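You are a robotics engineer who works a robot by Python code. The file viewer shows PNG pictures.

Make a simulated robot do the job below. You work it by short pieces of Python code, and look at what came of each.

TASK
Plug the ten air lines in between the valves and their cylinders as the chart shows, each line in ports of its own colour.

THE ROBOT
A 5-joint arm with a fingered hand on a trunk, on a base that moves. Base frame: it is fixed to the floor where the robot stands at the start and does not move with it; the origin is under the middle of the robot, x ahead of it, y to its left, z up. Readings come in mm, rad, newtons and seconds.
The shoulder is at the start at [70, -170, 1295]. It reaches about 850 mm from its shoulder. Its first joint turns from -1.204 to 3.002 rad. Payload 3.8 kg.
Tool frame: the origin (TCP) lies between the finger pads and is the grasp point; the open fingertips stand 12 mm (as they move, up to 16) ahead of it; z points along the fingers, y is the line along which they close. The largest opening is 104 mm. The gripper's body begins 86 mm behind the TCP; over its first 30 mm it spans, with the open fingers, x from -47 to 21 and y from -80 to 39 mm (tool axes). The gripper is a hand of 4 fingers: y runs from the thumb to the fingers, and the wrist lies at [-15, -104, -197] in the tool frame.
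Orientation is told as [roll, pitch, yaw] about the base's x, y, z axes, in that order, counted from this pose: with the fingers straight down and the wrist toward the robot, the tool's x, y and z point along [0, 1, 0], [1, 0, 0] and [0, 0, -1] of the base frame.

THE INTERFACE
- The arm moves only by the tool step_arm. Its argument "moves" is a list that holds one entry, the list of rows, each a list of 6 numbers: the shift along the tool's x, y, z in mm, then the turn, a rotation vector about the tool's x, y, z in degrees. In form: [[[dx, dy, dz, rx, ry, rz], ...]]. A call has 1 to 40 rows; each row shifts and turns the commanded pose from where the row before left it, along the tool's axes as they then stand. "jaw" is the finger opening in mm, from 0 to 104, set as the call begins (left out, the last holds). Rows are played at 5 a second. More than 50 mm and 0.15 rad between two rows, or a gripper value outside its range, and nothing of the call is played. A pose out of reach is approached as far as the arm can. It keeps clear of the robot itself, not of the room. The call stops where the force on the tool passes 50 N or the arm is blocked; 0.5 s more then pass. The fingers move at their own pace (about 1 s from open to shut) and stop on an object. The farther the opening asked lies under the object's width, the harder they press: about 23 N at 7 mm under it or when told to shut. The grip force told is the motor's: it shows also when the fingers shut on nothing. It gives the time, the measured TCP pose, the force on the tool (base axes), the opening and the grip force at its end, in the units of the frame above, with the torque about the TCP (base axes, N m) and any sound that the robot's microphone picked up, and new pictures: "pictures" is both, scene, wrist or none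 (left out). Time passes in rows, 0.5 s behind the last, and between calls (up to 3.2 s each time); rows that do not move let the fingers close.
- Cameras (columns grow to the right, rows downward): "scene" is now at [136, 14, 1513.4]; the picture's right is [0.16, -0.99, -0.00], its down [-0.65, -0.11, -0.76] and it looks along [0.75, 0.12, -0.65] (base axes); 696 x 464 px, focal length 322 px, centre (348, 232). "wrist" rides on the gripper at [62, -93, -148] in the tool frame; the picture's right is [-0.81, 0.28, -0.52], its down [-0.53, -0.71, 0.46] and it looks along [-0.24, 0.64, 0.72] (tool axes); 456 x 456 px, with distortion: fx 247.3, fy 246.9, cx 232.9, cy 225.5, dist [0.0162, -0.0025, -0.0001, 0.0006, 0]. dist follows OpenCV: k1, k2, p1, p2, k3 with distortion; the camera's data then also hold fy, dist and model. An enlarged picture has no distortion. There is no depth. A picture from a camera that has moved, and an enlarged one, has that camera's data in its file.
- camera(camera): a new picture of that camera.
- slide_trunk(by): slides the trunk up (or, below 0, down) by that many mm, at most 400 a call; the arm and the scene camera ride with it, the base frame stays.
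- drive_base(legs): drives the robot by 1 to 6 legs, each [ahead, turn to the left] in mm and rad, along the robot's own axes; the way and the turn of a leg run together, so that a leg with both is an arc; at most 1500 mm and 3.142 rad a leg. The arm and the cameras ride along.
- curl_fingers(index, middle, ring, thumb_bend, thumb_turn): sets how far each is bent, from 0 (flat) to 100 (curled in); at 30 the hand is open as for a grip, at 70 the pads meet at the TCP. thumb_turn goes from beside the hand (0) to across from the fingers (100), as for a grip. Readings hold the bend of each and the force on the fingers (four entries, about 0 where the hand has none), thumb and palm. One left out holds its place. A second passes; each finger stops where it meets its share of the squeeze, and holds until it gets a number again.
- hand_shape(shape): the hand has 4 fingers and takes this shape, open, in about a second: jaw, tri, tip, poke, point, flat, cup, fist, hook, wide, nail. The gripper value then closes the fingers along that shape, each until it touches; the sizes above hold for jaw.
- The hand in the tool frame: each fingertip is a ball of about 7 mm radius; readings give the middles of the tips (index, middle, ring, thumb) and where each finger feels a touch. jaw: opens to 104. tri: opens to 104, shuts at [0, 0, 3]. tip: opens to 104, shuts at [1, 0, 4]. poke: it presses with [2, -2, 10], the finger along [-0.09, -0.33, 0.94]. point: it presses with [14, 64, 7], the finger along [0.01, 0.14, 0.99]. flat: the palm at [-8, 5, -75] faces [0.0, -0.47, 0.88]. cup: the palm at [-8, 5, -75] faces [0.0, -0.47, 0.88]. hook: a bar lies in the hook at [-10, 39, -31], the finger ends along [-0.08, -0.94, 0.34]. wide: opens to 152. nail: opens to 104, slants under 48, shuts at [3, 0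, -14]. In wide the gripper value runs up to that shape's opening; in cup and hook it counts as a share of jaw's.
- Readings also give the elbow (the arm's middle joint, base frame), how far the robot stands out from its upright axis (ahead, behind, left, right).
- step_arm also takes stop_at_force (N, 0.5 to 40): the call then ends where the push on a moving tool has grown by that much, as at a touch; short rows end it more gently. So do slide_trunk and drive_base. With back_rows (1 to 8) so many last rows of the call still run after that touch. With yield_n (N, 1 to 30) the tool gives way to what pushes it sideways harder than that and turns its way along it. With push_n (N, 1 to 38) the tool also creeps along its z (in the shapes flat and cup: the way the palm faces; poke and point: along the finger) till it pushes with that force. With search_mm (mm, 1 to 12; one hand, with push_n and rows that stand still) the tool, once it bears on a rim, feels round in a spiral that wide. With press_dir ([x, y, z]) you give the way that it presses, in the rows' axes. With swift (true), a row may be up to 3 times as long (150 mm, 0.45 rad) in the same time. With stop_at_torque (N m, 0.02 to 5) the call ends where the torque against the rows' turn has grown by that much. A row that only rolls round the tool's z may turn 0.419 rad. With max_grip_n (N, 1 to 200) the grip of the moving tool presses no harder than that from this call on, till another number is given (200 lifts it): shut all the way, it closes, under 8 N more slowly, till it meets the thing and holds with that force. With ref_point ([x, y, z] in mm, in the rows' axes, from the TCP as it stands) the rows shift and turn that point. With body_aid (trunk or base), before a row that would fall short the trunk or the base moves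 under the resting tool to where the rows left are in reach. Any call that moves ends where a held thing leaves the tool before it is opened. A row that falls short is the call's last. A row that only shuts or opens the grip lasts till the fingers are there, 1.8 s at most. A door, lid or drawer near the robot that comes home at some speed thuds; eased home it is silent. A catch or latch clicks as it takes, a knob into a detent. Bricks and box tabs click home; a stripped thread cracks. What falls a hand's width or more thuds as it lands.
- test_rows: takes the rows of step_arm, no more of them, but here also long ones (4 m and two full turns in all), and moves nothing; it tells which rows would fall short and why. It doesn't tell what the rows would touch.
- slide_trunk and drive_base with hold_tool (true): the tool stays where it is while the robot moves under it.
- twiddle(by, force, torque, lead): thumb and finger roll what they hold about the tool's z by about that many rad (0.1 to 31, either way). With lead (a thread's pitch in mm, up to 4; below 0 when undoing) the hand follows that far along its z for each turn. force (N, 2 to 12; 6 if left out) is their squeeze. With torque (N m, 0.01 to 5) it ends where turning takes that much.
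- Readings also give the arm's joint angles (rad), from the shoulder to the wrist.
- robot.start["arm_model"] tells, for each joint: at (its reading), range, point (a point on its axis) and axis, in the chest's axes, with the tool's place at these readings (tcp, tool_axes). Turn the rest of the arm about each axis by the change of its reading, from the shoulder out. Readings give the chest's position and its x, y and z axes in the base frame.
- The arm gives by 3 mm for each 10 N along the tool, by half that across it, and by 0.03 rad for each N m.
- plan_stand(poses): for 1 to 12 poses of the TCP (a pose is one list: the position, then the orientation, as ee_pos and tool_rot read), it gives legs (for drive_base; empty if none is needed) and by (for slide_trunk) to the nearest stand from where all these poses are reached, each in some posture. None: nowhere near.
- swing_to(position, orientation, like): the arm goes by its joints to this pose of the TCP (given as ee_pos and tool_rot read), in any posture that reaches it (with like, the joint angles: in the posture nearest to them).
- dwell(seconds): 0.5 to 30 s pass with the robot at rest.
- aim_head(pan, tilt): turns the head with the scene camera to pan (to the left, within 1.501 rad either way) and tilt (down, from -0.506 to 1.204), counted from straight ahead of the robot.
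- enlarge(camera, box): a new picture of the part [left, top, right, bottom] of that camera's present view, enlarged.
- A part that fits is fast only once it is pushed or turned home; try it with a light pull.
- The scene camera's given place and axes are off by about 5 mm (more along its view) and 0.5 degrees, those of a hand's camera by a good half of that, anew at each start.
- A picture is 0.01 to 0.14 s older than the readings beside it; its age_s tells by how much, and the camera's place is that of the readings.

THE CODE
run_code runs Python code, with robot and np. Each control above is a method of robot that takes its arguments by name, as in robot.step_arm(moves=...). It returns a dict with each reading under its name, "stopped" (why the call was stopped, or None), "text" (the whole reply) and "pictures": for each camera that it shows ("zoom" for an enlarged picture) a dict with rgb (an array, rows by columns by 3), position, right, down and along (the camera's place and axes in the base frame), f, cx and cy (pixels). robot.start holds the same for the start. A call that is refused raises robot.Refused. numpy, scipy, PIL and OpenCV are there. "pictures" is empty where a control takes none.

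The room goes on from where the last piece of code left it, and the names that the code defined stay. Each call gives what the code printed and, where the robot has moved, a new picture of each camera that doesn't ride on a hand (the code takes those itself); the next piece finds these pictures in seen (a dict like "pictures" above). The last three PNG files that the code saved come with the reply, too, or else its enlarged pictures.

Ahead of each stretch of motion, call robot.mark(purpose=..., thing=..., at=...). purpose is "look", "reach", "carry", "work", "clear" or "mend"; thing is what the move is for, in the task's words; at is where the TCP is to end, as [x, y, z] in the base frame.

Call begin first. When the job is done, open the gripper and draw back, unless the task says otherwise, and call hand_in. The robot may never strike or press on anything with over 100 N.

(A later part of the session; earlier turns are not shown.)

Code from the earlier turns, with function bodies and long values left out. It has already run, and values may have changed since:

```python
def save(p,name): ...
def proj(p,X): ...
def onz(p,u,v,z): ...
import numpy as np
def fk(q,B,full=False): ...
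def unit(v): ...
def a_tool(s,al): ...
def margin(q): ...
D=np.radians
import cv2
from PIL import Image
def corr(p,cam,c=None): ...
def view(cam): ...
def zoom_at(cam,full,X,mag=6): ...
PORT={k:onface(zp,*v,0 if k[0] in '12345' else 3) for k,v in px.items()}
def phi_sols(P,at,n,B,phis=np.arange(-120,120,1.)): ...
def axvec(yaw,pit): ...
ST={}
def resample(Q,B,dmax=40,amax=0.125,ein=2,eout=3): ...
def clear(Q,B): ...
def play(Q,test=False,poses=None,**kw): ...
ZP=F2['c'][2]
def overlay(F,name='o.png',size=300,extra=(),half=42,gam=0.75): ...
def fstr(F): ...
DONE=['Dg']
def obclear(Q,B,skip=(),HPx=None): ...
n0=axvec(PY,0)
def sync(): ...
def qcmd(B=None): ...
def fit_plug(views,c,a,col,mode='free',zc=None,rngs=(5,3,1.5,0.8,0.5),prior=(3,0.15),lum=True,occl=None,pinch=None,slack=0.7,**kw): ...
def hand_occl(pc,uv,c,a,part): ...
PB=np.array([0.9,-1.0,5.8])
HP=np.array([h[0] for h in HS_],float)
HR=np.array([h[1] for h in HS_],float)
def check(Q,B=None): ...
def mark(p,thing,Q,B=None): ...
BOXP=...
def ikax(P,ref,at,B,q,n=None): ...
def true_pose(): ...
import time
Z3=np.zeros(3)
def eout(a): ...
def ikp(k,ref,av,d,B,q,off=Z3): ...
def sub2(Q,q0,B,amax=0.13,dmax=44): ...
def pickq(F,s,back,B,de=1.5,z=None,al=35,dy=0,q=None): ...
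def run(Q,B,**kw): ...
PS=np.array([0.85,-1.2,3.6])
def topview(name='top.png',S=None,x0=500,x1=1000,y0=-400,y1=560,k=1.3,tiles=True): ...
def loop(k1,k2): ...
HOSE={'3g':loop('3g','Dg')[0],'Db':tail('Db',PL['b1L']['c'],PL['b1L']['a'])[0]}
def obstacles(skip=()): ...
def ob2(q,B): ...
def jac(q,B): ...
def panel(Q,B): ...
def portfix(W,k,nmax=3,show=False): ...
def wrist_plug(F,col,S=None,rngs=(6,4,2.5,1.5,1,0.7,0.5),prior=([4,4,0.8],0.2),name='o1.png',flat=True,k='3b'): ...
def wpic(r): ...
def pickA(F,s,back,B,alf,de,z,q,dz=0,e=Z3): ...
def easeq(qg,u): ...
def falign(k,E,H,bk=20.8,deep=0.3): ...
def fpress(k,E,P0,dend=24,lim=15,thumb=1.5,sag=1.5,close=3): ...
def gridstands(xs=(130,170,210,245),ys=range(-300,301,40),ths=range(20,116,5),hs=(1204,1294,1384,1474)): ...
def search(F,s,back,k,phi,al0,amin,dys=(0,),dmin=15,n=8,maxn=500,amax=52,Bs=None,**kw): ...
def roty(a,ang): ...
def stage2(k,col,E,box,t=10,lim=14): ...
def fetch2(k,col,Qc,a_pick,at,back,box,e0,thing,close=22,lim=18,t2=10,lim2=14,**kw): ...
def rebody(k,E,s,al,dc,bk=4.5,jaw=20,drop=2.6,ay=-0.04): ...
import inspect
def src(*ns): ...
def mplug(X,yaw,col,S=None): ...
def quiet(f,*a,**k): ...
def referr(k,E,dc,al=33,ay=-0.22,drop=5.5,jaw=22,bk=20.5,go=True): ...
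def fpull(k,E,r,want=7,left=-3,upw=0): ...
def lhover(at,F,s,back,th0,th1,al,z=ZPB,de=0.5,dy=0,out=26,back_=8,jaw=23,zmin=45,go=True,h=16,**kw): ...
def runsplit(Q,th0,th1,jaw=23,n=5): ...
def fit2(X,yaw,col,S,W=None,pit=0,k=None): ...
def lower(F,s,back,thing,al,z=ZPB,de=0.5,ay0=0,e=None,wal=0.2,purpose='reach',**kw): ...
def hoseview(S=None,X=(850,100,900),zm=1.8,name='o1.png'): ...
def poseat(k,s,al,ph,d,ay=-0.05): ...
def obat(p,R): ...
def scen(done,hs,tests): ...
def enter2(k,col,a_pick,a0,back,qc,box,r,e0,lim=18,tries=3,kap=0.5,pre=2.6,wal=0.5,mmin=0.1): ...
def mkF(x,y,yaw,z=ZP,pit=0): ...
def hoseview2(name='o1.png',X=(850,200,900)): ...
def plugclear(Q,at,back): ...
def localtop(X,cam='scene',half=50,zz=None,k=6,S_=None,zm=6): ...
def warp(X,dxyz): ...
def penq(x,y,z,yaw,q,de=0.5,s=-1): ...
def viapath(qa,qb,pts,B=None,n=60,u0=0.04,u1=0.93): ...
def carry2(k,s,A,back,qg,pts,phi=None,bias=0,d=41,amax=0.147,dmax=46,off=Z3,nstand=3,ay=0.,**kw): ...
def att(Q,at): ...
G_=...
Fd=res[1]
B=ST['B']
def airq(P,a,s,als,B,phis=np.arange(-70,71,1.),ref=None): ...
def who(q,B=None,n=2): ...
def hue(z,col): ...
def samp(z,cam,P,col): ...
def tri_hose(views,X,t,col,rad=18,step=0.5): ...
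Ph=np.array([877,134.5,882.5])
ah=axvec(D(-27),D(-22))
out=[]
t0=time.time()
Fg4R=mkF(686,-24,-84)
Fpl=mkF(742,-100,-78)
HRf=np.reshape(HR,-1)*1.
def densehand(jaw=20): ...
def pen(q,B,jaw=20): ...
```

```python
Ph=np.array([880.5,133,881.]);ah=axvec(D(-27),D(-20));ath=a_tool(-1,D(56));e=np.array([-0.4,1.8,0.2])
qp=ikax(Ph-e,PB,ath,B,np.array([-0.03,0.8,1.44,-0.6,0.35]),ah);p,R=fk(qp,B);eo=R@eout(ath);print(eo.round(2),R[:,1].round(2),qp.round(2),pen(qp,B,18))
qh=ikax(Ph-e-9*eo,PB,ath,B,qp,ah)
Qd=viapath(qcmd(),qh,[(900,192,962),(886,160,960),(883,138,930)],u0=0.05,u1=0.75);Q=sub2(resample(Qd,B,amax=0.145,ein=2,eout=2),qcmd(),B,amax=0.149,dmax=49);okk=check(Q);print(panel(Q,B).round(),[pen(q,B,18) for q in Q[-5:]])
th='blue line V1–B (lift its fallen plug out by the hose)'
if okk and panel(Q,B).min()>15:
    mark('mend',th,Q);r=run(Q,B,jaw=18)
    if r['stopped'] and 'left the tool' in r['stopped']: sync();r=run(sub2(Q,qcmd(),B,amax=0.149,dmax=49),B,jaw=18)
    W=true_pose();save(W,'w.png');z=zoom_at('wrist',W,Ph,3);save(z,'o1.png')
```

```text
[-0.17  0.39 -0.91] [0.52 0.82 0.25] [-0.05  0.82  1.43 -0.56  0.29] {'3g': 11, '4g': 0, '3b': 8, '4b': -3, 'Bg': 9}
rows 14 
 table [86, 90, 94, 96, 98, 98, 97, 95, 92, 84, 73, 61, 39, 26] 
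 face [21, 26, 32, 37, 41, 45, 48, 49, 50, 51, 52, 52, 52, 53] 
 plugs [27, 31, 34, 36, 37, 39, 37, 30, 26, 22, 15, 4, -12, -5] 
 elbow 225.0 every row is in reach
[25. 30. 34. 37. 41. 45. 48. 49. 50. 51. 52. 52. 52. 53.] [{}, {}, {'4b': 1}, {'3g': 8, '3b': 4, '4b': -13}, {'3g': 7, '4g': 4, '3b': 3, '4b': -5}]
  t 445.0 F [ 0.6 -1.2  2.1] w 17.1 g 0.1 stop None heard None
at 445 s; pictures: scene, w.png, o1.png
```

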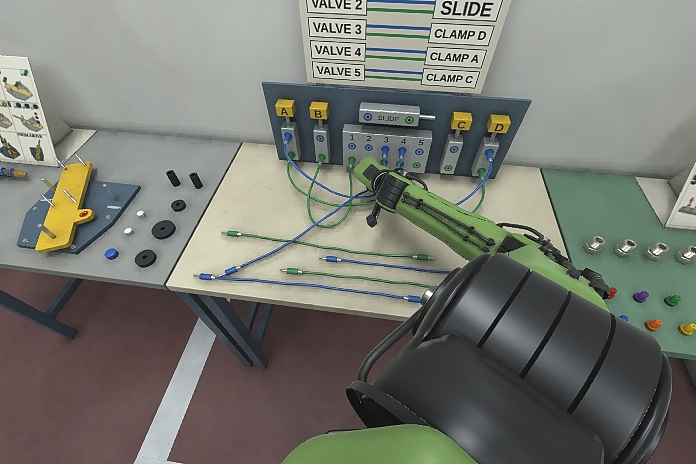

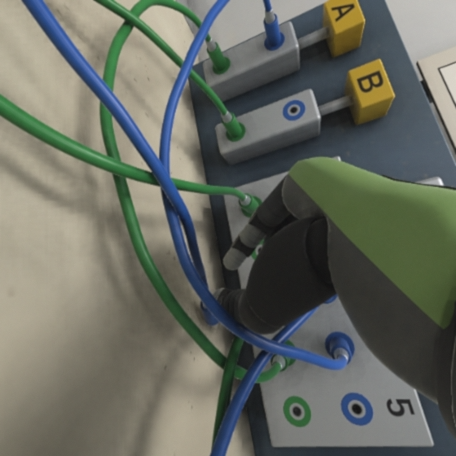

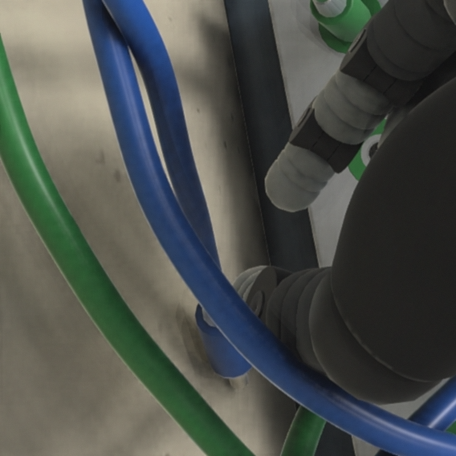

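```python
v,n=portfix(W,'5g',show=True);z=zoom_at('wrist',W,Ph+[8,-4,-6],4.5);z['position']=np.array(z['position'])-v;pc=corr(z,'wrist');im=z['rgb'].copy()
pT,RT=ST['p']-v,ST['R']
for X,c_ in [(Ph,(255,0,0)),(Fd['c']-23*Fd['a'],(255,255,0)),(Fd['c']-13*Fd['a'],(255,255,0)),(Fd['c']+13*Fd['a'],(255,255,0)),(Fd['c']+31*Fd['a'],(255,255,0)),(pT+RT@PB,(255,0,255))]+[(Ph+[0,0,-d],(0,255,255)) for d in (5,10,15)]:
    u=proj(pc,X[None])[0];cv2.circle(im,(int(u[0]),int(u[1])),3,c_,-1)
G_=fit_plug([('wrist',z)],Fd['c']+[0,0,-3],axvec(D(-31),D(-15)),'b',rngs=(3,2.5,1.5,1,0.7,0.5),prior=([3,3,3],0.15),occl=hand_occl);print(fstr(G_),(G_['c']+31*G_['a']).round(1),(pT+RT@PB).round(1));overlay(G_,'o2.png',420)
Image.fromarray(im).save('o1.png')
```

```text
portfix [0. 0. 0.] []
Traceback (most recent call last):
  File "code319", line 5, in <module>
    G_=fit_plug([('wrist',z)],Fd['c']+[0,0,-3],axvec(D(-31),D(-15)),'b',rngs=(3,2.5,1.5,1,0.7,0.5),prior=([3,3,3],0.15),occl=hand_occl);print(fstr(G_),(G_['c']+31*G_['a']).round(1),(pT+RT@PB).round(1));overlay(G_,'o2.png',420)
TypeError: 'int' object is not callable
at 445 s; pictures: 1239_zoom.png
```

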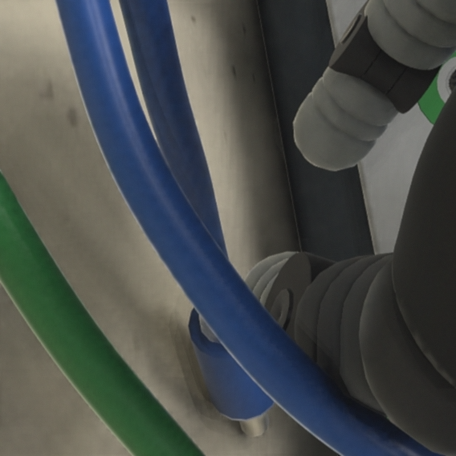

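```python
import traceback,types
def used(f):
    o=set();st=[f.__code__]
    while st:
        c=st.pop();o|=set(c.co_names);st+=[x for x in c.co_consts if isinstance(x,types.CodeType)]
    return o
import dis
def globs(f):
    o=set();st=[f.__code__]
    while st:
        c=st.pop();o|={i.argval for i in dis.get_instructions(c) if i.opname=='LOAD_GLOBAL'};st+=[x for x in c.co_consts if isinstance(x,types.CodeType)]
    return o
G_all={}
for n_,f_ in list(globals().items()):
    if isinstance(f_,types.FunctionType) and f_.__globals__ is globals():
        for g_ in globs(f_): G_all.setdefault(g_,[]).append(n_)
print({g_:(type(globals()[g_]).__name__,u_[:4]) for g_,u_ in G_all.items() if g_ in globals() and not callable(globals()[g_]) and not isinstance(globals()[g_],types.ModuleType)})
```

```text
{'RDOWN': ('ndarray', ['rpy2R', 'R2rpy']), 'AX': ('ndarray', ['fkc', 'fkv']), 'Q0': ('ndarray', ['fkc', 'fkv']), 'TCP0': ('ndarray', ['fkc', 'fkv']), 'PT': ('ndarray', ['fkc', 'fkv']), 'RT0': ('ndarray', ['fkc', 'fkv']), 'SH': ('ndarray', ['ik_arm']), 'RAX': ('ndarray', ['ik_arm', 'feas', 'costmap', 'pick_map']), 'WR': ('ndarray', ['ik_arm', 'feas', 'costmap', 'pick_map']), 'RNG': ('ndarray', ['margin', 'ik_vec', 'ik5', 'plan_path']), 'TH': ('ndarray', ['feas']), 'HS': ('ndarray', ['feas']), 'n0': ('ndarray', ['insc', 'onface', 'bundle', 'clear']), 'PORT': ('dict', ['insc', 'observe_ports', 'bundle', 'clear']), 'CAL': ('dict', ['corr', 'bundle']), 'robot': ('Robot', ['view', 'zoom_at', 'play', 'inhand']), 'PY': ('float64', ['find_port', 'bundle']), 'OBS': ('list', ['observe_ports', 'bundle', 'port_off']), 'NAMES': ('list', ['bundle']), 'LAY': ('dict', ['bundle']), 'TIPOBS': ('list', ['bundle']), 'sdist': ('int', ['fit_plug', 'all_edges', 'rapid']), 'ZP': ('float64', ['table_plug',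 'mk', 'wrist_plug', 'wplug']), 'JI': ('list', ['upd', 'brief']), 'ST': ('dict', ['upd', 'start_pose', 'play', 'report']), 'KNOWN': ('set', ['brief']), 'HR': ('ndarray', ['clear', 'plan_path', 'lift_cfg', 'nearparts']), 'ZT': ('float64', ['clear', 'plan_path', 'obstacles', 'lift_cfg']), 'HP': ('ndarray', ['clear', 'plan_path', 'lift_cfg', 'nearparts']), 'WRc': ('ndarray', ['wvis']), 'WC': ('ndarray', ['wvis']), 'GP': ('ndarray', ['plan_path']), 'HR2': ('ndarray', ['svis', 'obclear', 'hand_ob']), 'HP2': ('ndarray', ['svis', 'obclear', 'hand_ob']), 'PM': ('ndarray', ['inhand']), 'PARTS': ('dict', ['phull', 'all_edges', 'contour']), '_CS': ('ndarray', ['phull']), 'DONE': ('list', ['obstacles', 'plan_ops', 'opmap', 'portfix']), 'HOSE': ('dict', ['obstacles', 'hoseview', 'scen', 'hoseview2']), 'PB': ('ndarray', ['exit_path', 'pick_path', 'carry_path', 'show_picks']), 'KEY': ('str', ['tr']), 'ZPB': ('float', ['pick_path', 'show_picks', 'pick_map']), 'HPC': ('tuple', ['hand_occl']), '_C2': ('ndarray', ['contour']), 'HPF': ('tuple', ['rapid']), 'PMF': ('ndarray', ['quick']), 'MNT': ('tuple', ['tool_of']), 'ey': ('ndarray', ['look', 'portcheck', 'both', 'pf']), 'YT': ('ndarray', ['hover', 'hoverq', 'penq']), 'LOG': ('list', ['enter', 'fetch', 'stageA', 'enter2']), 'PS': ('ndarray', ['regrip', 'pinchat', 'home', 'inport']), 'HRo': ('ndarray', ['neigh']), 'HPo': ('ndarray', ['neigh']), 'LH': ('float', ['loop', 'tail']), 'LG': ('float', ['loop', 'tail']), 'up': ('ndarray', ['easeq', 'stageA', 'pickA', 'nudge']), 'PSF': ('ndarray', ['toferrule', 'wrench', 'falign', 'fpress']), 'B': ('ndarray', ['step', 'penq']), 'at': ('ndarray', ['step']), 'LG_': ('list', ['step']), 'BOXP': ('list', ['step']), 'BX': ('ndarray', ['panel']), 'PSB': ('ndarray', ['rebody', 'press', 'pull', 'align']), 'H0':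 ('dict', ['scen']), 'D0': ('list', ['scen']), 'e': ('ndarray', ['penq']), 'HRf': ('ndarray', ['densehand'])}
at 445 s; pictures: none, as the robot has not moved
```

```python
import linecache,gc
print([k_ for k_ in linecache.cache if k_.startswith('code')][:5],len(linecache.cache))
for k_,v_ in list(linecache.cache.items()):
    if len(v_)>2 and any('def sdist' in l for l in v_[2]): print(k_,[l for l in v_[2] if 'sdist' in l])
print([o_ for o_ in gc.get_objects() if isinstance(o_,types.FunctionType) and o_.__name__=='sdist'])
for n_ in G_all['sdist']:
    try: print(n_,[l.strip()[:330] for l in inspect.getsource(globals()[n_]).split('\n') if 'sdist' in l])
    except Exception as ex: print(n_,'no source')
```

```text
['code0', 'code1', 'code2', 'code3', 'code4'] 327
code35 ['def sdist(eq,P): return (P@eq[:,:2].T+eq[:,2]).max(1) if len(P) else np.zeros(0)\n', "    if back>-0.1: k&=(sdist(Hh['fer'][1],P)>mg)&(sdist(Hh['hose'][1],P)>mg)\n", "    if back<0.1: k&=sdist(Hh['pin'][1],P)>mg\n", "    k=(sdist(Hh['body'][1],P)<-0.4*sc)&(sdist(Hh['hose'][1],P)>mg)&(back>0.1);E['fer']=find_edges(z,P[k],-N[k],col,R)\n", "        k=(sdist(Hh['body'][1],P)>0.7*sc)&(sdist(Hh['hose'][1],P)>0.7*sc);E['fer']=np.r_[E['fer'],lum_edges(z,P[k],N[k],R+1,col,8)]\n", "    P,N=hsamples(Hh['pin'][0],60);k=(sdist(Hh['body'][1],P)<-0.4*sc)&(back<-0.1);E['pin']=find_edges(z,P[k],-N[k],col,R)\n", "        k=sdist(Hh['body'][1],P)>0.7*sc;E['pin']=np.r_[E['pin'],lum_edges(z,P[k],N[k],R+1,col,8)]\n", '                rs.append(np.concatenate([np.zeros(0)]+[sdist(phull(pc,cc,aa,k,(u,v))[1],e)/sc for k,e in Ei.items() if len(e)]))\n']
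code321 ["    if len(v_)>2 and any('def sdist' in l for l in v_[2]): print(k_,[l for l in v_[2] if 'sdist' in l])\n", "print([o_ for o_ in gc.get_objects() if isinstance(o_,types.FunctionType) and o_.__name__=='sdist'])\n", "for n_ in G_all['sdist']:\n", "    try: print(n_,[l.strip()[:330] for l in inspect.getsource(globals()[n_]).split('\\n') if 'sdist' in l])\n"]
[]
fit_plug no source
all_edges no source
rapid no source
at 445 s; pictures: none, as the robot has not moved
```

```python
def sdist(eq,P): return (P@eq[:,:2].T+eq[:,2]).max(1) if len(P) else np.zeros(0)
FUN={n_:f_ for n_,f_ in globals().items() if isinstance(f_,types.FunctionType)}
def guard():
    for n_,f_ in FUN.items():
        if not callable(globals().get(n_)): globals()[n_]=f_;print('restored',n_)
G_=fit_plug([('wrist',z)],Fd['c']+[0,0,-3],axvec(D(-31),D(-15)),'b',rngs=(3,2.5,1.5,1,0.7,0.5),prior=([3,3,3],0.15),occl=hand_occl);print(fstr(G_),(G_['c']+31*G_['a']).round(1),(pT+RT@PB).round(1));overlay(G_,'o2.png',420)
Image.fromarray(im).resize((800,800)).save('o1.png')
```

```text
Traceback (most recent call last):
  File "code322", line 6, in <module>
    G_=fit_plug([('wrist',z)],Fd['c']+[0,0,-3],axvec(D(-31),D(-15)),'b',rngs=(3,2.5,1.5,1,0.7,0.5),prior=([3,3,3],0.15),occl=hand_occl);print(fstr(G_),(G_['c']+31*G_['a']).round(1),(pT+RT@PB).round(1));overlay(G_,'o2.png',420)
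TypeError: samp() missing 2 required positional arguments: 'P' and 'col'
at 445 s; pictures: none, as the robot has not moved
```

```python
import ast
DEFS={}
for i_ in range(400):
    k_='code%d'%i_
    if k_ in linecache.cache:
        txt=''.join(linecache.cache[k_][2])
        try: tr_=ast.parse(txt)
        except Exception: continue
        for nd in tr_.body:
            if isinstance(nd,ast.FunctionDef): DEFS.setdefault(nd.name,[]).append((i_,ast.get_source_segment(txt,nd)))
first=min(i_ for i_,_ in DEFS['mplug']);print(first)
print({n_:[i_ for i_,_ in v_] for n_,v_ in DEFS.items() if v_[-1][0]>=first-8 and v_[0][0]<first-8})
print('non-callable',[n_ for n_ in DEFS if not callable(globals().get(n_))])
def osrc(*ns):
    for n_ in ns: print(DEFS[n_][-1][1])
print(DEFS['samp'][-2][1])
```

```text
239
{'lower': [119, 207, 266], 'enter2': [228, 263, 279]}
non-callable ['osrc']
Traceback (most recent call last):
  File "code323", line 16, in <module>
    print(DEFS['samp'][-2][1])
          ~~~~~~~~~~~~^^^^
IndexError: list index out of range
at 445 s; pictures: none, as the robot has not moved
```

```python
import re
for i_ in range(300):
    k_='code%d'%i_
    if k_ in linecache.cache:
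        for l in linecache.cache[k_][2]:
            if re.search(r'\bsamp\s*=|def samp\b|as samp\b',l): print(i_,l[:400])
print({g_:u_ for g_,u_ in G_all.items() if g_ in ('samp','hue','warp','who','att','pen','src','quiet','fit2','mkF','used','globs','first','tr_','txt')})
```

```text
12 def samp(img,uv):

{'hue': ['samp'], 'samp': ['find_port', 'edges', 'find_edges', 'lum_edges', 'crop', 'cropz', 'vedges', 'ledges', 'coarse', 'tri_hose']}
at 445 s; pictures: none, as the robot has not moved
```

```python
DEFS={}
for i_ in range(400):
    k_='code%d'%i_
    if k_ not in linecache.cache: continue
    Ls=[l.rstrip('\n') for l in linecache.cache[k_][2]];j=0
    while j<len(Ls):
        m_=re.match(r'def (\w+)\(',Ls[j])
        if m_:
            j2=j+1
            while j2<len(Ls) and (Ls[j2].startswith((' ','\t')) or not Ls[j2].strip()): j2+=1
            DEFS.setdefault(m_.group(1),[]).append((i_,'\n'.join(Ls[j:j2])));j=j2
        else: j+=1
print({n_:[i_ for i_,_ in v_] for n_,v_ in DEFS.items() if v_[-1][0]>=first-8 and v_[0][0]<first-8},[n_ for n_ in DEFS if not callable(globals().get(n_))])
print(DEFS['samp'][0][1])
exec(DEFS['samp'][0][1]);exec(DEFS['samp'][-1][1].replace('def samp','def hsamp')) if len(DEFS['samp'])>1 else None
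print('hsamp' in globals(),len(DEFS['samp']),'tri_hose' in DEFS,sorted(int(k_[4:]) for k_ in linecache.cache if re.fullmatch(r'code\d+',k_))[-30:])
```

```text
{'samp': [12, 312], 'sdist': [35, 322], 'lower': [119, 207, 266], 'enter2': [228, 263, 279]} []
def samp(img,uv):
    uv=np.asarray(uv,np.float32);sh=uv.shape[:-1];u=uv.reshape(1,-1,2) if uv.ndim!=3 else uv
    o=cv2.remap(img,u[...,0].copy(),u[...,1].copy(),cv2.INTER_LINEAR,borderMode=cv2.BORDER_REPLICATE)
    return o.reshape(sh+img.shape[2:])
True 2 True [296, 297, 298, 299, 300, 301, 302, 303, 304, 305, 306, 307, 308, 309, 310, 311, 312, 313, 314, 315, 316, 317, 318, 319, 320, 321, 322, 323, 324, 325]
at 445 s; pictures: none, as the robot has not moved
```

```python
exec(DEFS['tri_hose'][-1][1].replace('samp(','hsamp('))
FUN={n_:f_ for n_,f_ in globals().items() if isinstance(f_,types.FunctionType)}
def osrc(*ns):
    for n_ in ns: print(DEFS[n_][-1][1])
G_=fit_plug([('wrist',z)],Fd['c']+[0,0,-3],axvec(D(-31),D(-15)),'b',rngs=(3,2.5,1.5,1,0.7,0.5),prior=([3,3,3],0.15),occl=hand_occl);print(fstr(G_),(G_['c']+31*G_['a']).round(1),(pT+RT@PB).round(1));overlay(G_,'o2.png',420)
Image.fromarray(im).resize((800,800)).save('o1.png')
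```

```text
c [910.1 117.3 862.6] yaw -32.0 pit -18.6 n [11] med [0.35] [935.  101.8 852.8] [881.5 129.  890.6]
at 445 s; pictures: o2.png, o1.png
```

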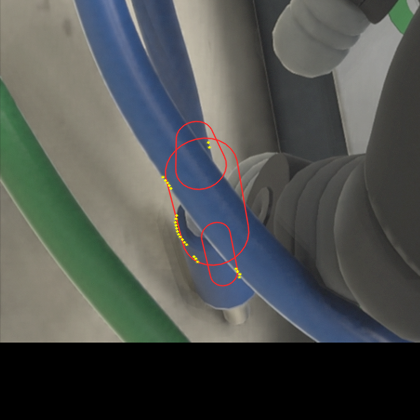

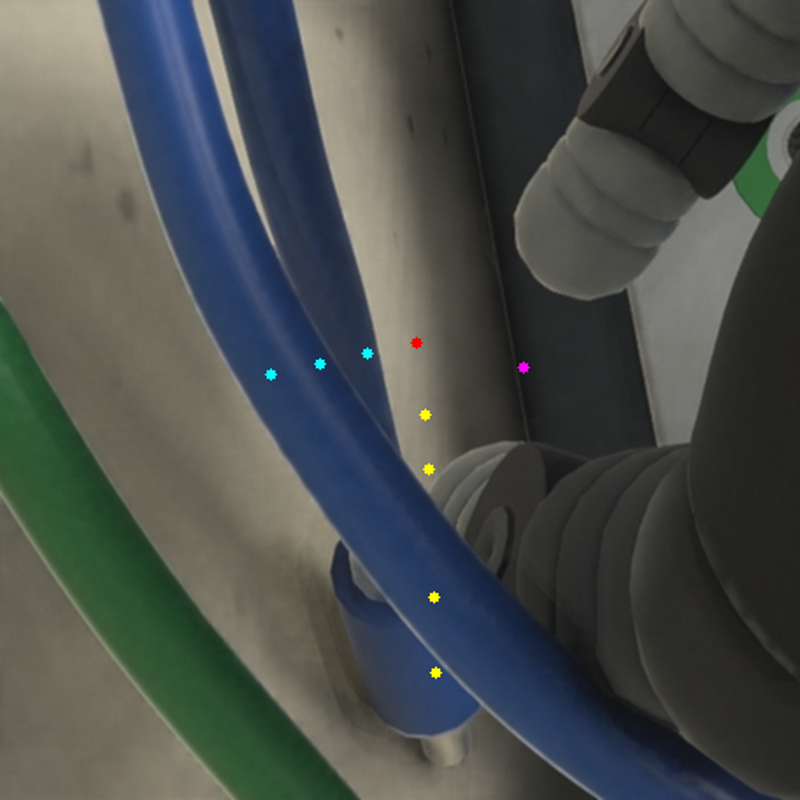

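```python
T_=onz(pc,253,428,853.6);print(T_,pc['position'])
for zz in (860,863,866): X_=onz(pc,226,322,zz);print(zz,X_.round(1),np.linalg.norm(X_-T_).round(1))
def occ2(*a,**k_): return hand_occl(*a,**k_)
zz=min(np.arange(857,875,0.25),key=lambda z_:abs(np.linalg.norm(onz(pc,226,322,z_)-T_)-43));X_=onz(pc,226,322,zz);a_=unit(T_-X_);c_=X_+13*a_;print(zz,c_.round(1),np.degrees(np.arctan2(a_[1],a_[0])),np.degrees(np.arcsin(a_[2])))
G_=fit_plug([('wrist',z)],c_,a_,'b',rngs=(1.2,1,0.7,0.5),prior=([1.5,1.5,1.5],0.08),occl=hand_occl);print(fstr(G_),(G_['c']+31*G_['a']).round(1));overlay(G_,'o2.png',420)
# the hose's centre line in the picture, as rays at several heights
for uv in ((333,330),(305,230),(270,100)): print(uv,[onz(pc,uv[0]*0.57,uv[1]*0.57,z_).round().astype(int).tolist() for z_ in (868,872,876,880,884)])
```

```text
[935.983  93.208 853.6  ] [712.34  113.008 952.473]
860 [915.8 114.3 860. ] 29.9
863 [909.2 114.3 863. ] 35.4
866 [902.6 114.3 866. ] 41.4
866.75 [911.5 107.9 862.8] -30.95697745947137 -17.822659104219447
c [911.4 108.6 863.2] yaw -30.5 pit -17.5 n [51] med [0.06] [936.8  93.6 853.9]
(333, 330) [[891, 137, 868], [882, 136, 872], [874, 135, 876], [865, 134, 880], [857, 133, 884]]
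(305, 230) [[887, 147, 868], [879, 145, 872], [871, 144, 876], [862, 142, 880], [854, 141, 884]]
(270, 100) [[883, 160, 868], [875, 157, 872], [867, 155, 876], [859, 153, 880], [851, 151, 884]]
at 445 s; pictures: o2.png
```

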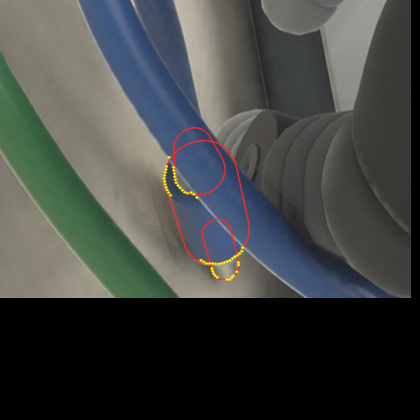

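```python
q0=qcmd();p,R=fk(q0,B);P0=p+R@PB;dv=np.array([881,130.3,872.])-(pT+RT@PB);print(dv)
ah=axvec(D(-33),D(-15));ath=a_tool(-1,D(50));q=q0;Q=[]
for u in (0.5,0.9,1): q=ikax(P0+u*dv,PB,ath,B,q,ah);Q.append(q)
Q=sub2(Q,q0,B);print(np.array(Q).round(2),q0.round(2),pen(q,B,18))
mark('mend',th,Q);r=run(Q,B);print(r['finger forces'],r['touch'])
def pinchview(name='o1.png',a=None,zm=4.5):
    W=true_pose();pT,RT=ST['p'],ST['R'];z=zoom_at('wrist',W,pT+RT@PB,zm);pc=corr(z,'wrist');im=z['rgb'].copy()
    for d,c_ in ((-3,(255,255,0)),(0,(255,0,0)),(3,(0,255,255))):
        for t_ in range(-20,21,5):
            u=proj(pc,(pT+RT@(PS+d*eout(a)+t_*a))[None])[0];cv2.circle(im,(int(u[0]),int(u[1])),2 if t_ else 3,c_,-1)
    Image.fromarray(im).resize((700,700)).save(name);return W
W=pinchview(a=ath)
```

```text
[ -0.543   1.278 -18.576]
[[-0.01  0.8   1.42 -0.65  0.29]
 [ 0.    0.78  1.4  -0.64  0.26]
 [ 0.    0.78  1.39 -0.64  0.26]] [-0.07  0.85  1.45 -0.57  0.33] {'3g': 11, '4g': -5, '3b': 10, '4b': -7, 'Bg': 5}
  t 446.0 F [ 1.9 -0.3  3.1] w 15.5 g 0.0 stop None heard None
Traceback (most recent call last):
  File "code328", line 5, in <module>
    mark('mend',th,Q);r=run(Q,B);print(r['finger forces'],r['touch'])
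                                                          ~^^^^^^^^^
KeyError: 'touch'
at 446 s; pictures: scene
```

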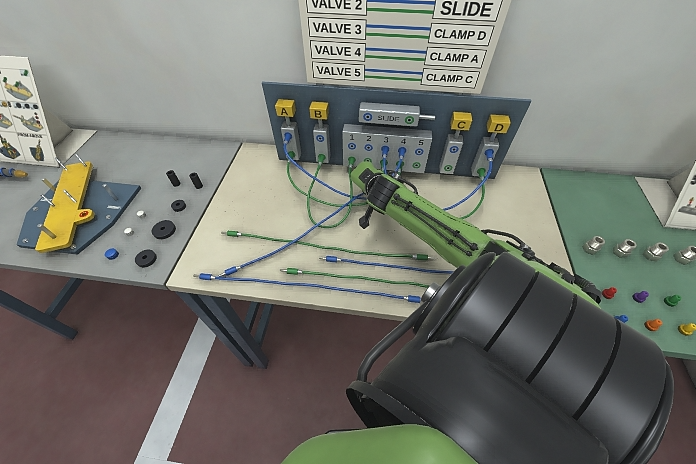

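```python
def pinchview(name='o1.png',a=None,zm=4.5):
    W=true_pose();pT,RT=ST['p'],ST['R'];z=zoom_at('wrist',W,pT+RT@PB,zm);pc=corr(z,'wrist');im=z['rgb'].copy()
    for d,c_ in ((-3,(255,255,0)),(0,(255,0,0)),(3,(0,255,255))):
        for t_ in range(-20,21,5):
            u=proj(pc,(pT+RT@(PS+d*eout(a)+t_*a))[None])[0];cv2.circle(im,(int(u[0]),int(u[1])),1 if t_ else 3,c_,-1)
    Image.fromarray(im).resize((700,700)).save(name);return W
W=pinchview(a=ath);save(W,'w.png');print(ST['p']+ST['R']@PB,r['finger forces'],r['fingertips'])
```

```text
[881.37  133.511 869.585] [0.0, 0.0, 0.0, 0.0, 0.0, 0.0] [[0.4, 16.6, 3.4], [-9.0, -4.4, -46.6], [-24.9, -6.7, -54.7], [-0.3, -17.4, 3.0]]
at 446 s; pictures: o1.png, w.png
```

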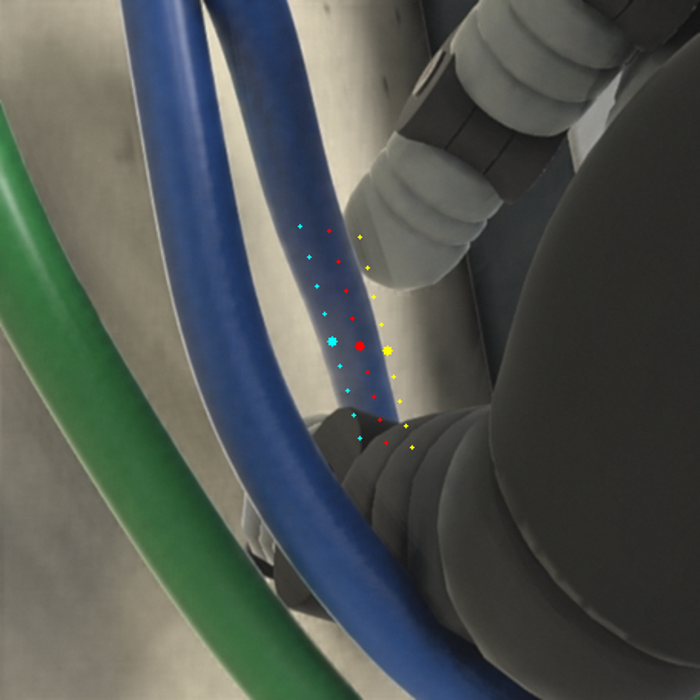

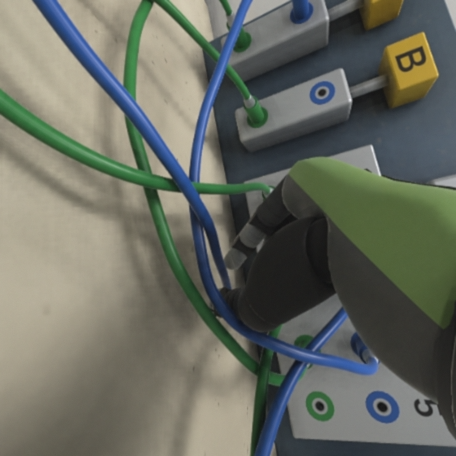

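```python
q0=qcmd();p,R=fk(q0,B);q1=ikax(p+R@(PB+1.7*eout(ath)),PB,ath,B,q0,R@ath)
e=np.array([0.6,2.9,0.1]);qe=penq(732,-70,857.5,-76,np.array([-0.4,0.9,1.8,-1.6,1.0]));print(qe.round(2))
Qd=viapath(q1,qe,[(874,146,888),(860,165,930),(840,160,985),(797,105,1002),(757,20,965),(736,-52,900),(732,-70,868)],u0=0.3,u1=0.9)
Q2=sub2(resample(Qd,B,amax=0.145,dmax=44,ein=2,eout=3),q1,B,amax=0.149,dmax=49);check(Q2);print(panel(Q2,B).round(),att(Q2,ath))
P,Rr=obstacles();print([int(min((np.linalg.norm(fk(q,B)[0]+fk(q,B)[1]@(PB+t_*ath)-P,axis=1)-Rr-r_).min() for t_,r_ in ((28,7),(41,7),(54,7),(72,3)))) for q in Q2]);print([(fk(q,B)[0]+fk(q,B)[1]@(PB+72*ath)).round().astype(int).tolist() for q in Q2])
```

```text
[-0.53  0.99  1.88 -1.48  1.02]
rows 13 
 table [17, 40, 80, 120, 139, 139, 128, 108, 83, 54, 29, 9, -1] 
 face [56, 64, 75, 90, 114, 140, 158, 170, 178, 184, 187, 189, 190] 
 plugs [-5, -5, 25, 53, 68, 74, 72, 63, 51, 38, 29, 27, 29] 
 elbow 225.0 every row is in reach
[ 55.  63.  74.  89. 114. 140. 158. 169. 178. 183. 186. 189. 191.] [(-33, -14, 12), (-33, -14, 12), (-33, -13, 12), (-33, -12, 14), (-39, -11, 12), (-46, -11, 10), (-52, -11, 8), (-59, -10, 6), (-66, -10, 5), (-72, -9, 2), (-75, -10, 1), (-75, -11, 0), (-76, -12, 0)]
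[29, 15, 19, 17, 33, 51, 61, 52, 33, 42, 56, 60, 64]
[[937, 101, 860], [928, 117, 884], [916, 129, 925], [901, 123, 967], [873, 91, 986], [843, 48, 986], [817, 5, 975], [795, -36, 955], [777, -74, 930], [761, -108, 901], [753, -129, 874], [750, -138, 853], [748, -141, 842]]
at 446 s; pictures: scene
```

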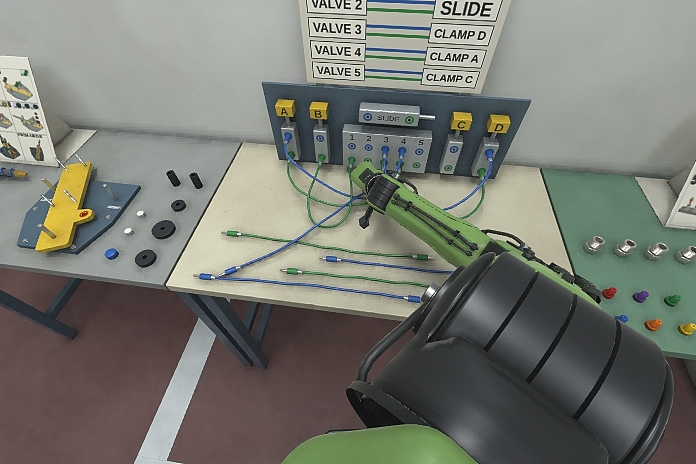

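```python
Q2[-1]=penq(732,-70,859.5,-76,qe)
robot.mark(purpose='mend',thing=th,at=fk(Q2[-1],B)[0].round().tolist())
r=run(np.array([q1]),B)
r=run(np.r_[[q1]*3,Q2],B,jaw=0,max_grip_n=18,pictures='wrist');save(wpic(r),'w.png');print(r['finger forces'])
W=true_pose();z=zoom_at('wrist',W,np.array([742,-108,ZP]),3.5);save(z,'o1.png');S=topview()
```

```text
t 446.6 F [1.1 0.8 3.7] w 15.6 g 0.1 stop None heard None
  t 450.6 F [0.  0.  0.4] w 0.0 g 18.1 stop None heard None
[0.0, 0.0, 0.0, 0.1, 0.0, 0.0]
at 451 s; pictures: scene, w.png, o1.png, top.png
```

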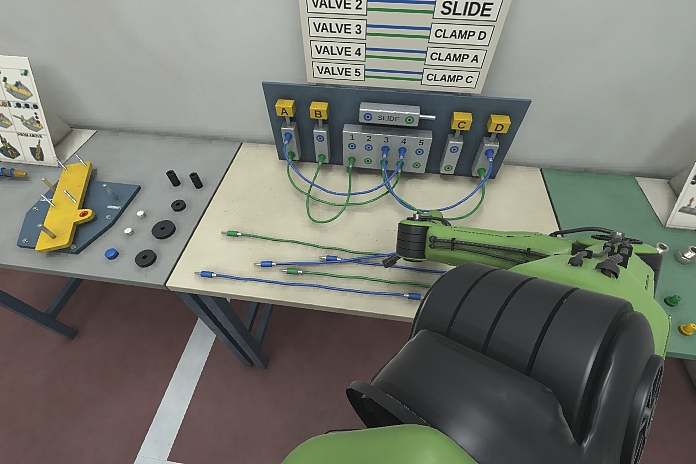

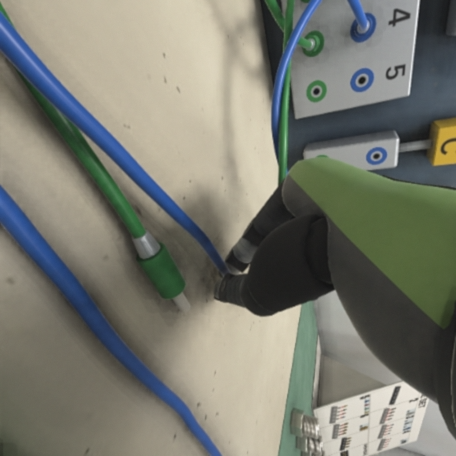

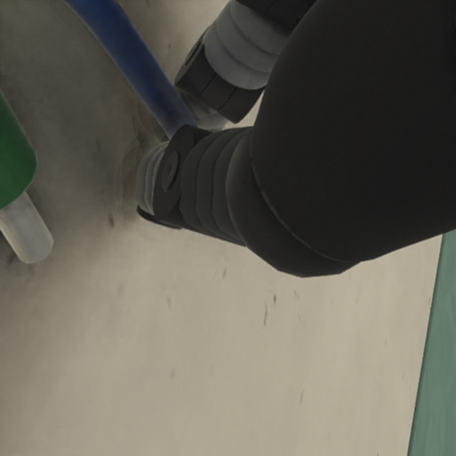

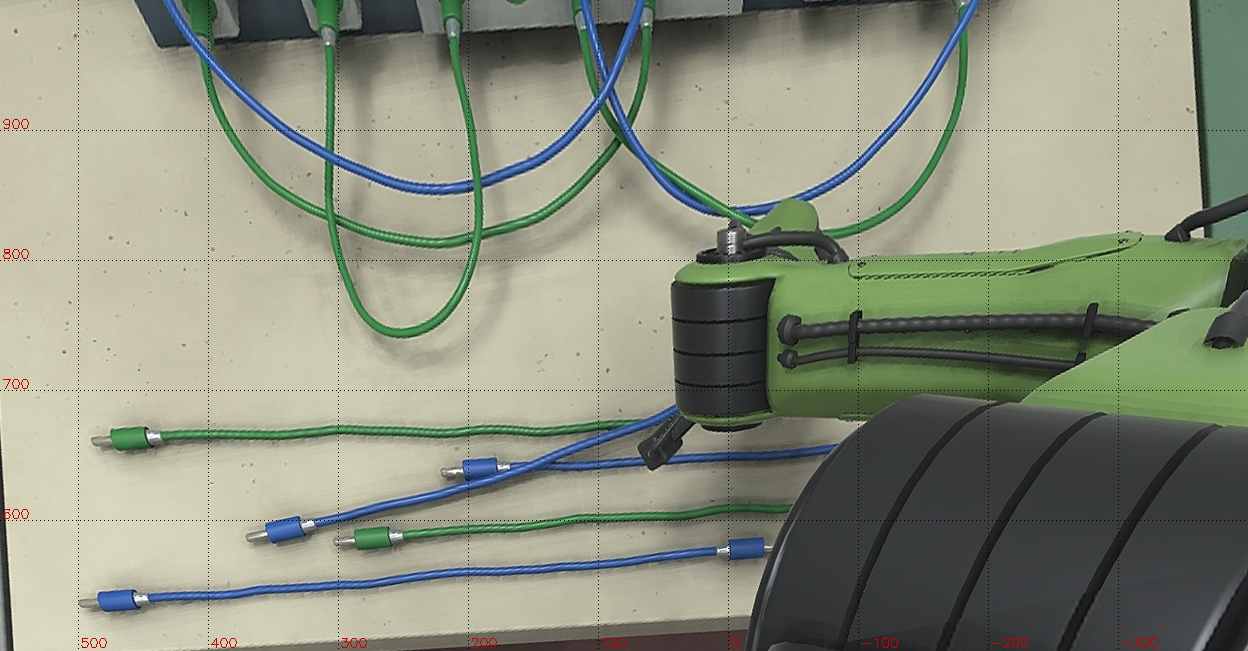

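```python
th='blue line V1–B, valve end (pick up again)'
X=loop('4b','Ab')[0];w=np.exp(-((X[:,1]-190)/110)**2)*np.sin(np.linspace(0,np.pi,len(X)));HOSE['4b']=X+w[:,None]*np.array([6,0,-14])
F0=mkF(746,-110,-72);q0=qcmd();q=q0;Q=[]
for x,y,z_,yw in ((732,-70,864,-76),(735,-80,874,-75),(742,-101,876,-73),(744,-106,875,-72)): q=penq(x,y,z_,yw,q);Q.append(q)
Q=np.r_[[q0],sub2(Q,q0,B,amax=0.148,dmax=49)];print(obclear(Q,B).min(1).round())
mark('mend',th,Q);r=run(Q,B,jaw=23)
W=view('wrist');z=zoom_at('wrist',W,F0['c'],3);save(z,'o2.png')
F=wrist_plug(F0,'b',k='Cg',rngs=(8,6,4,2.5,1.5,1,0.7,0.5),prior=([6,6,0.8],0.25));e=F['e']
print([(alf,)+tuple(np.round(pickA(F,-1,1.5,B,alf,0.5,854.5,qcmd(),e=e)[1:3],1).tolist()) for alf in (38,39,40,41,42,43,44)])
```

```text
[28. 27. 25. 22. 22.]
  t 452.8 F [-0.3 -0.1 -0.3] w 22.8 g 0.2 stop None heard None
   portfix [-0.  -0.7 -1.2] [('5g', [-0.1, -0.7, -1.2]), ('5b', [0.1, -0.7, -1.2])]
c [ 738.4 -101.3  857.2] yaw -93.8 pit -0.0 n [18] med [0.22] moved [-7.6  8.7 -0. ] e [ 0.2  3.8 -1. ]
[(38, 38.3, -26.0), (39, 39.2, -24.0), (40, 40.2, -21.1), (41, 41.2, -16.9), (42, 42.1, -10.0), (43, 43.0, 1.5), (44, 43.9, 15.0)]
at 453 s; pictures: scene, o2.png, w.png, o1.png
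```

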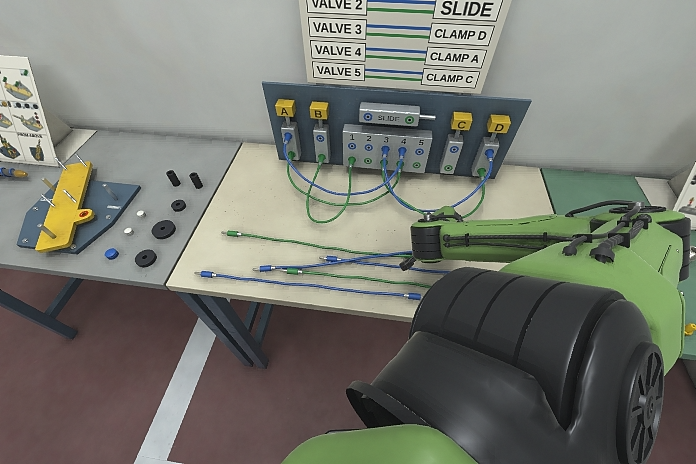

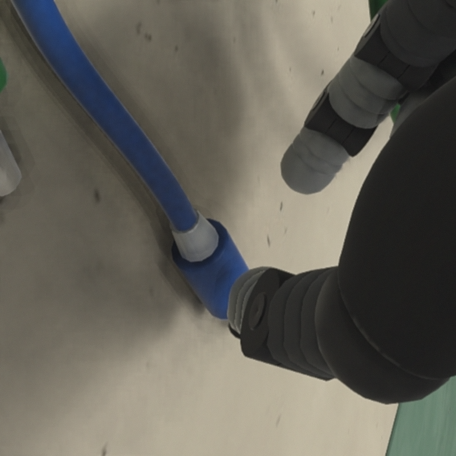

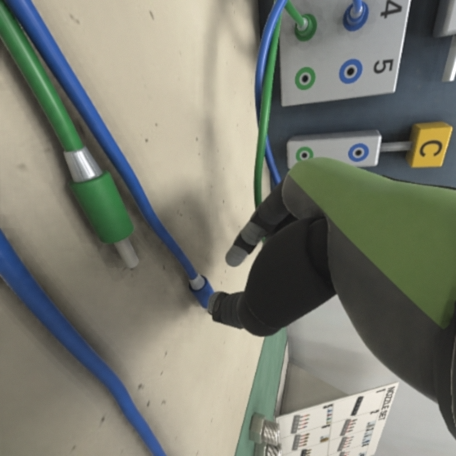

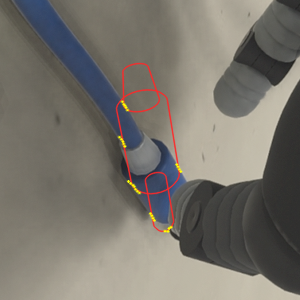

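```python
pc=corr(z,'wrist');X1=onz(pc,199,243,ZP);X2=onz(pc,229,297,ZP);print(X1,X2)
a_=unit(X2-X1);F0=mkF(*(X1+13*a_)[:2],np.degrees(np.arctan2(a_[1],a_[0])));print(F0)
F=wrist_plug(F0,'b',k='Cg',rngs=(3,2.5,1.5,1,0.7,0.5),prior=([4,4,0.8],0.2));e=F['e']
print([(alf,)+tuple(np.round(pickA(F,-1,1.5,B,alf,0.5,854.5,qcmd(),e=e)[1:3],1).tolist()) for alf in (39,40,41,41.5,42,42.5,43,44)])
```

```text
[ 732.716 -103.385  857.261] [ 739.917 -127.112  857.261]
{'c': array([ 736.491, -115.825,  857.261]), 'a': array([ 0.29 , -0.957,  0.   ]), 'yaw': np.float64(-73.11594677002142)}
   portfix [-0.1 -0.6 -1.2] [('5g', [-0.1, -0.6, -1.2]), ('5b', [0.1, -0.7, -1.2])]
c [ 739.3 -116.3  857.1] yaw -68.4 pit 0.0 n [73] med [0.13] moved [ 2.8 -0.5 -0.2] e [ 0.2  3.8 -1. ]
[(39, 39.0, -0.9), (40, 40.0, 0.9), (41, 40.9, 3.3), (41.5, 41.4, 4.8), (42, 41.9, 6.5), (42.5, 42.4, 8.5), (43, 42.9, 10.9), (44, 43.8, 17.1)]
at 453 s; pictures: w.png, o1.png
```

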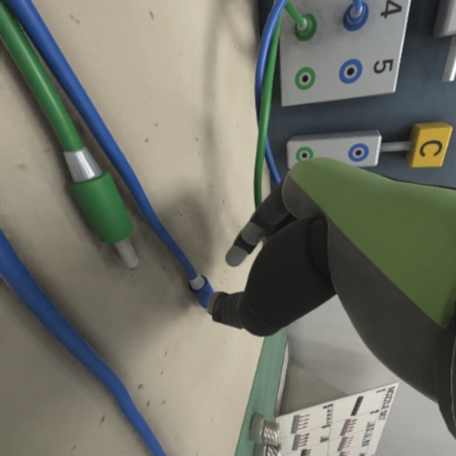

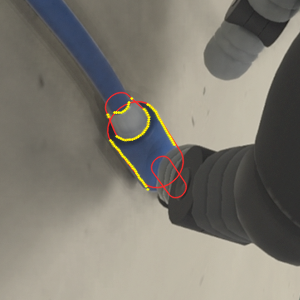

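```python
k='1b';col='b';s=-1;back=2.5
qg,A=lower(F,s,back,th,41,z=854.9,e=e,de=0.5,ay0=3,wal=1,jaw=19,purpose='mend')
osrc('resample')
for pts,u0,u1 in (([(748,-85,912),(785,-5,962),(835,85,990),(874,162,980)],0.0,1.0),([(745,-70,905),(770,20,950),(815,110,975),(868,175,968)],0.0,1.0)):
    Qc,at=carry2(k,s,A,back,qg,pts,phi=-47,bias=-2,ay=-0.02,off=-e,nstand=2,u0=u0,u1=u1,amax=0.149,dmax=49)
```

```text
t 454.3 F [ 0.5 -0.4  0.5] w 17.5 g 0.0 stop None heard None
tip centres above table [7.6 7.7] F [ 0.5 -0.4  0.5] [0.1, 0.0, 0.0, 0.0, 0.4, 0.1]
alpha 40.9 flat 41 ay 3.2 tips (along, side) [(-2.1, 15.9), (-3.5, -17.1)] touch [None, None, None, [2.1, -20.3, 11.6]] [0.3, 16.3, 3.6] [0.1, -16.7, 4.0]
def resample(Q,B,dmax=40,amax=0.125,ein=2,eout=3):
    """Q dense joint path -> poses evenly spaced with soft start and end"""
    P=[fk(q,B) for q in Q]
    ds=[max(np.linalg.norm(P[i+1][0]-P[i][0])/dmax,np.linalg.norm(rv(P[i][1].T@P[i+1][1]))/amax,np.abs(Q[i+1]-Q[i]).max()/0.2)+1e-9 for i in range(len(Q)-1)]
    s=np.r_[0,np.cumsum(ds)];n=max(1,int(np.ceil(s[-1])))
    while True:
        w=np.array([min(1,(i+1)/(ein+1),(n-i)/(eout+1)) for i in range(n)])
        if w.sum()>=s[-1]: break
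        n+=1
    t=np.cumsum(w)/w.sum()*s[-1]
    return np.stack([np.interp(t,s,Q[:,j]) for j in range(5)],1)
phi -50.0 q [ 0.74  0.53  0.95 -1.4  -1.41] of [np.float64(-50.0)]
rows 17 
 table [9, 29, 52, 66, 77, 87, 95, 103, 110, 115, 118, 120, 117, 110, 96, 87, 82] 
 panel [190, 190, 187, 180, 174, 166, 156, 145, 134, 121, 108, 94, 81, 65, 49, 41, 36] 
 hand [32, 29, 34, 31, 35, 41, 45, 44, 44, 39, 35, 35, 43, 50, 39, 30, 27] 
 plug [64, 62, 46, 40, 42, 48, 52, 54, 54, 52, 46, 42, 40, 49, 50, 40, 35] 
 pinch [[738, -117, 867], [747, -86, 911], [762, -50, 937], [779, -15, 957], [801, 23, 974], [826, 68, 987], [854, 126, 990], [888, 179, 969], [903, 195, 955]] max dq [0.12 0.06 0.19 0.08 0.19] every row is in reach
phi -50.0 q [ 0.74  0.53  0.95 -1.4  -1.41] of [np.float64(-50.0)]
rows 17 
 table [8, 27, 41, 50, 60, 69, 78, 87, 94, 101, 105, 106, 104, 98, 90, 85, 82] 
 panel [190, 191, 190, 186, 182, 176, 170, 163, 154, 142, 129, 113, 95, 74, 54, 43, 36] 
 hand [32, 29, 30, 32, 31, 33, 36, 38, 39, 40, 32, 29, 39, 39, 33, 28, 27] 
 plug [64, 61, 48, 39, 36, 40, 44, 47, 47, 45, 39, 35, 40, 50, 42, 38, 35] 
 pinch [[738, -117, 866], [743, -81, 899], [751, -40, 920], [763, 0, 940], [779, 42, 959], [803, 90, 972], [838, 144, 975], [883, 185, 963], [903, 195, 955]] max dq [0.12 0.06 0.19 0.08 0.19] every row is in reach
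at 454 s; pictures: scene
```

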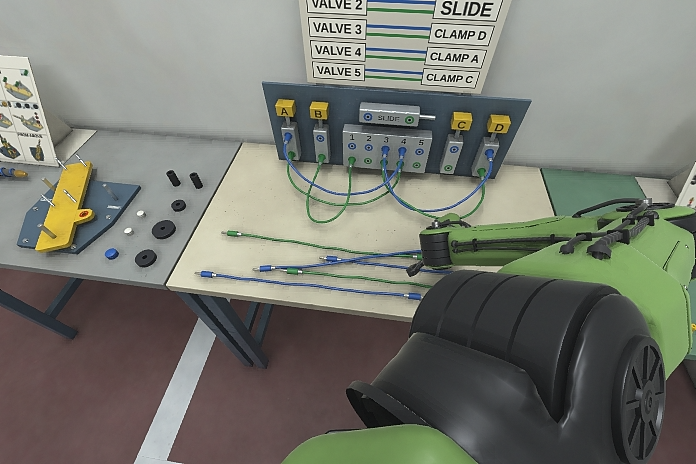

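```python
exec(DEFS['resample'][-1][1].replace('eout=3):','eout=3,qmax=0.2):').replace('.max()/0.2)','.max()/qmax)'))
def carry2(k,s,A,back,qg,pts,phi=None,bias=0,d=41,amax=0.149,dmax=48,off=Z3,nstand=2,ay=0.,qmax=0.27,**kw):
    B=ST['B'];at=unit(a_tool(s,D(A+bias))+[0,ay,0]);ct=PB+back*at
    sols=phi_sols(PORT[k]-(d+20)*n0,a_tool(s,D(A+bias)),n0,B);ph,q=min(sols,key=lambda s_:abs(s_[0]-phi))
    qi=ikp(k,ct,at,d,B,q,off);print('phi',ph,'q',qi.round(2),'of',[float(s_[0]) for s_ in sols]);p,R=fk(qg,B);pi_,Ri=fk(qi,B)
    Qd=viapath(qg,qi,[p+R@PB+[0,0,13]+unit(np.array(pts[0])-p)*4]+list(pts),**kw);Q=sub2(resample(Qd,B,dmax=dmax,amax=amax-0.002,ein=2,eout=2,qmax=qmax),qg,B,amax=0.1495,dmax=49.7);z,f,e=clear(Q,B)
    print('rows',len(Q),'\n table',z.round().astype(int).tolist(),'\n panel',panel(Q,B).round().astype(int).tolist(),'\n hand',obclear(Q,B).min(1).round().astype(int).tolist(),'\n plug',plugclear(Q,at,back),'\n pinch',[(fk(q,B)[0]+fk(q,B)[1]@PB).round().astype(int).tolist() for q in Q[::2]],'max dq',np.abs(np.diff(Q,axis=0)).max(0).round(2),play(Q,test=True).strip())
    return np.r_[[qg]*nstand,Q],at
qg=easeq(qg,-0.9);r=run(np.array([qg]),B);print(r['finger forces'],r.get('touch'))
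Qc,at=carry2(k,s,A,back,qg,[(747,-80,910),(778,5,957),(825,98,984),(871,168,975)],phi=-47,bias=-2,ay=-0.02,off=-e,u0=0.0,u1=1.0)
```

```text
t 454.8 F [-0.6  0.6  3.1] w 19.6 g 0.0 stop None heard None
[2.4, 0.0, 0.0, 0.0, 0.7, 0.0] [[3.4, 16.9, 11.9], None, None, [3.4, -20.6, 11.9]]
phi -49.0 q [ 0.74  0.52  0.95 -1.4  -1.41] of [-49.0]
rows 14 
 table [7, 27, 51, 67, 80, 91, 102, 110, 114, 114, 109, 98, 88, 83] 
 panel [191, 191, 187, 180, 170, 159, 146, 130, 113, 96, 78, 57, 43, 36] 
 hand [32, 29, 33, 32, 37, 42, 41, 39, 31, 38, 49, 40, 30, 27] 
 plug [65, 62, 44, 39, 45, 51, 52, 50, 41, 40, 46, 51, 41, 35] 
 pinch [[738, -118, 865], [747, -80, 910], [764, -28, 941], [788, 27, 966], [820, 90, 983], [857, 150, 981], [896, 190, 960]] max dq [0.16 0.08 0.21 0.08 0.26] every row is in reach
at 455 s; pictures: scene
```

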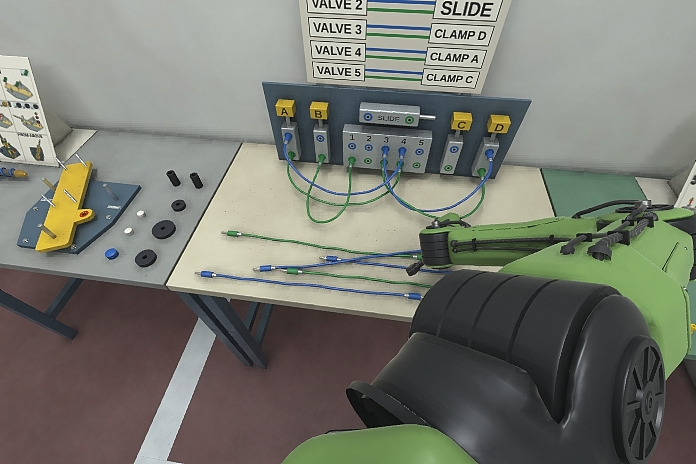

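```python
Qc[:2]=easeq(qg,-0.4);th='blue line V1–B, valve end'
E=fetch2(k,col,Qc,a_tool(s,D(A)),at,back,BOXP,e,th)
```

```text
t 458.4 F [-0.3  0.  -0.7] w 6.9 g 10.1 stop None heard None
  look n 71/71 ports 2 tip depth -13.2 off [0.8 1.5] dir 0.9 0.0 | alpha 38.2 out -0.6 along 1.3 y 0.2 ay -1
   e [-1.7  2.4 -0.5] drift -2.7 turn 1.2 tilt 1.0 tip now [16.2  1.3  2. ] rows 3
  t 459.5 F [-4.3  0.2 -0.5] w 8.4 g 15.8 stop None heard None
  look n 78/78 ports 2 tip depth 5.0 off [0.3 0.7] dir 0.3 1.0 | alpha 37.0 out -0.1 along 0.0 y 0.5 ay -1
   along the view: depth 6.1 lat 0.3 shift 1.3
  t 460.6 F [-2.8 -0.1  2.5] w 7.5 g 13.9 stop None heard None
  look n 77/77 ports 2 tip depth 8.2 off [0.6 1.3] dir 3.9 -0.6 | alpha 35.5 out 1.7 along -2.2 y -0.2 ay 2
   pinch [21.8  1.1  4.1] [13.1, 0.1, 0.0, 0.0, 14.5, 0.1] axial 2.8 side(left,up) 0.1 2.5 | moment at hole (left,up) -41 0 | as side force on the tool -0.0 -1.5
at 461 s; pictures: scene, o1.png
```

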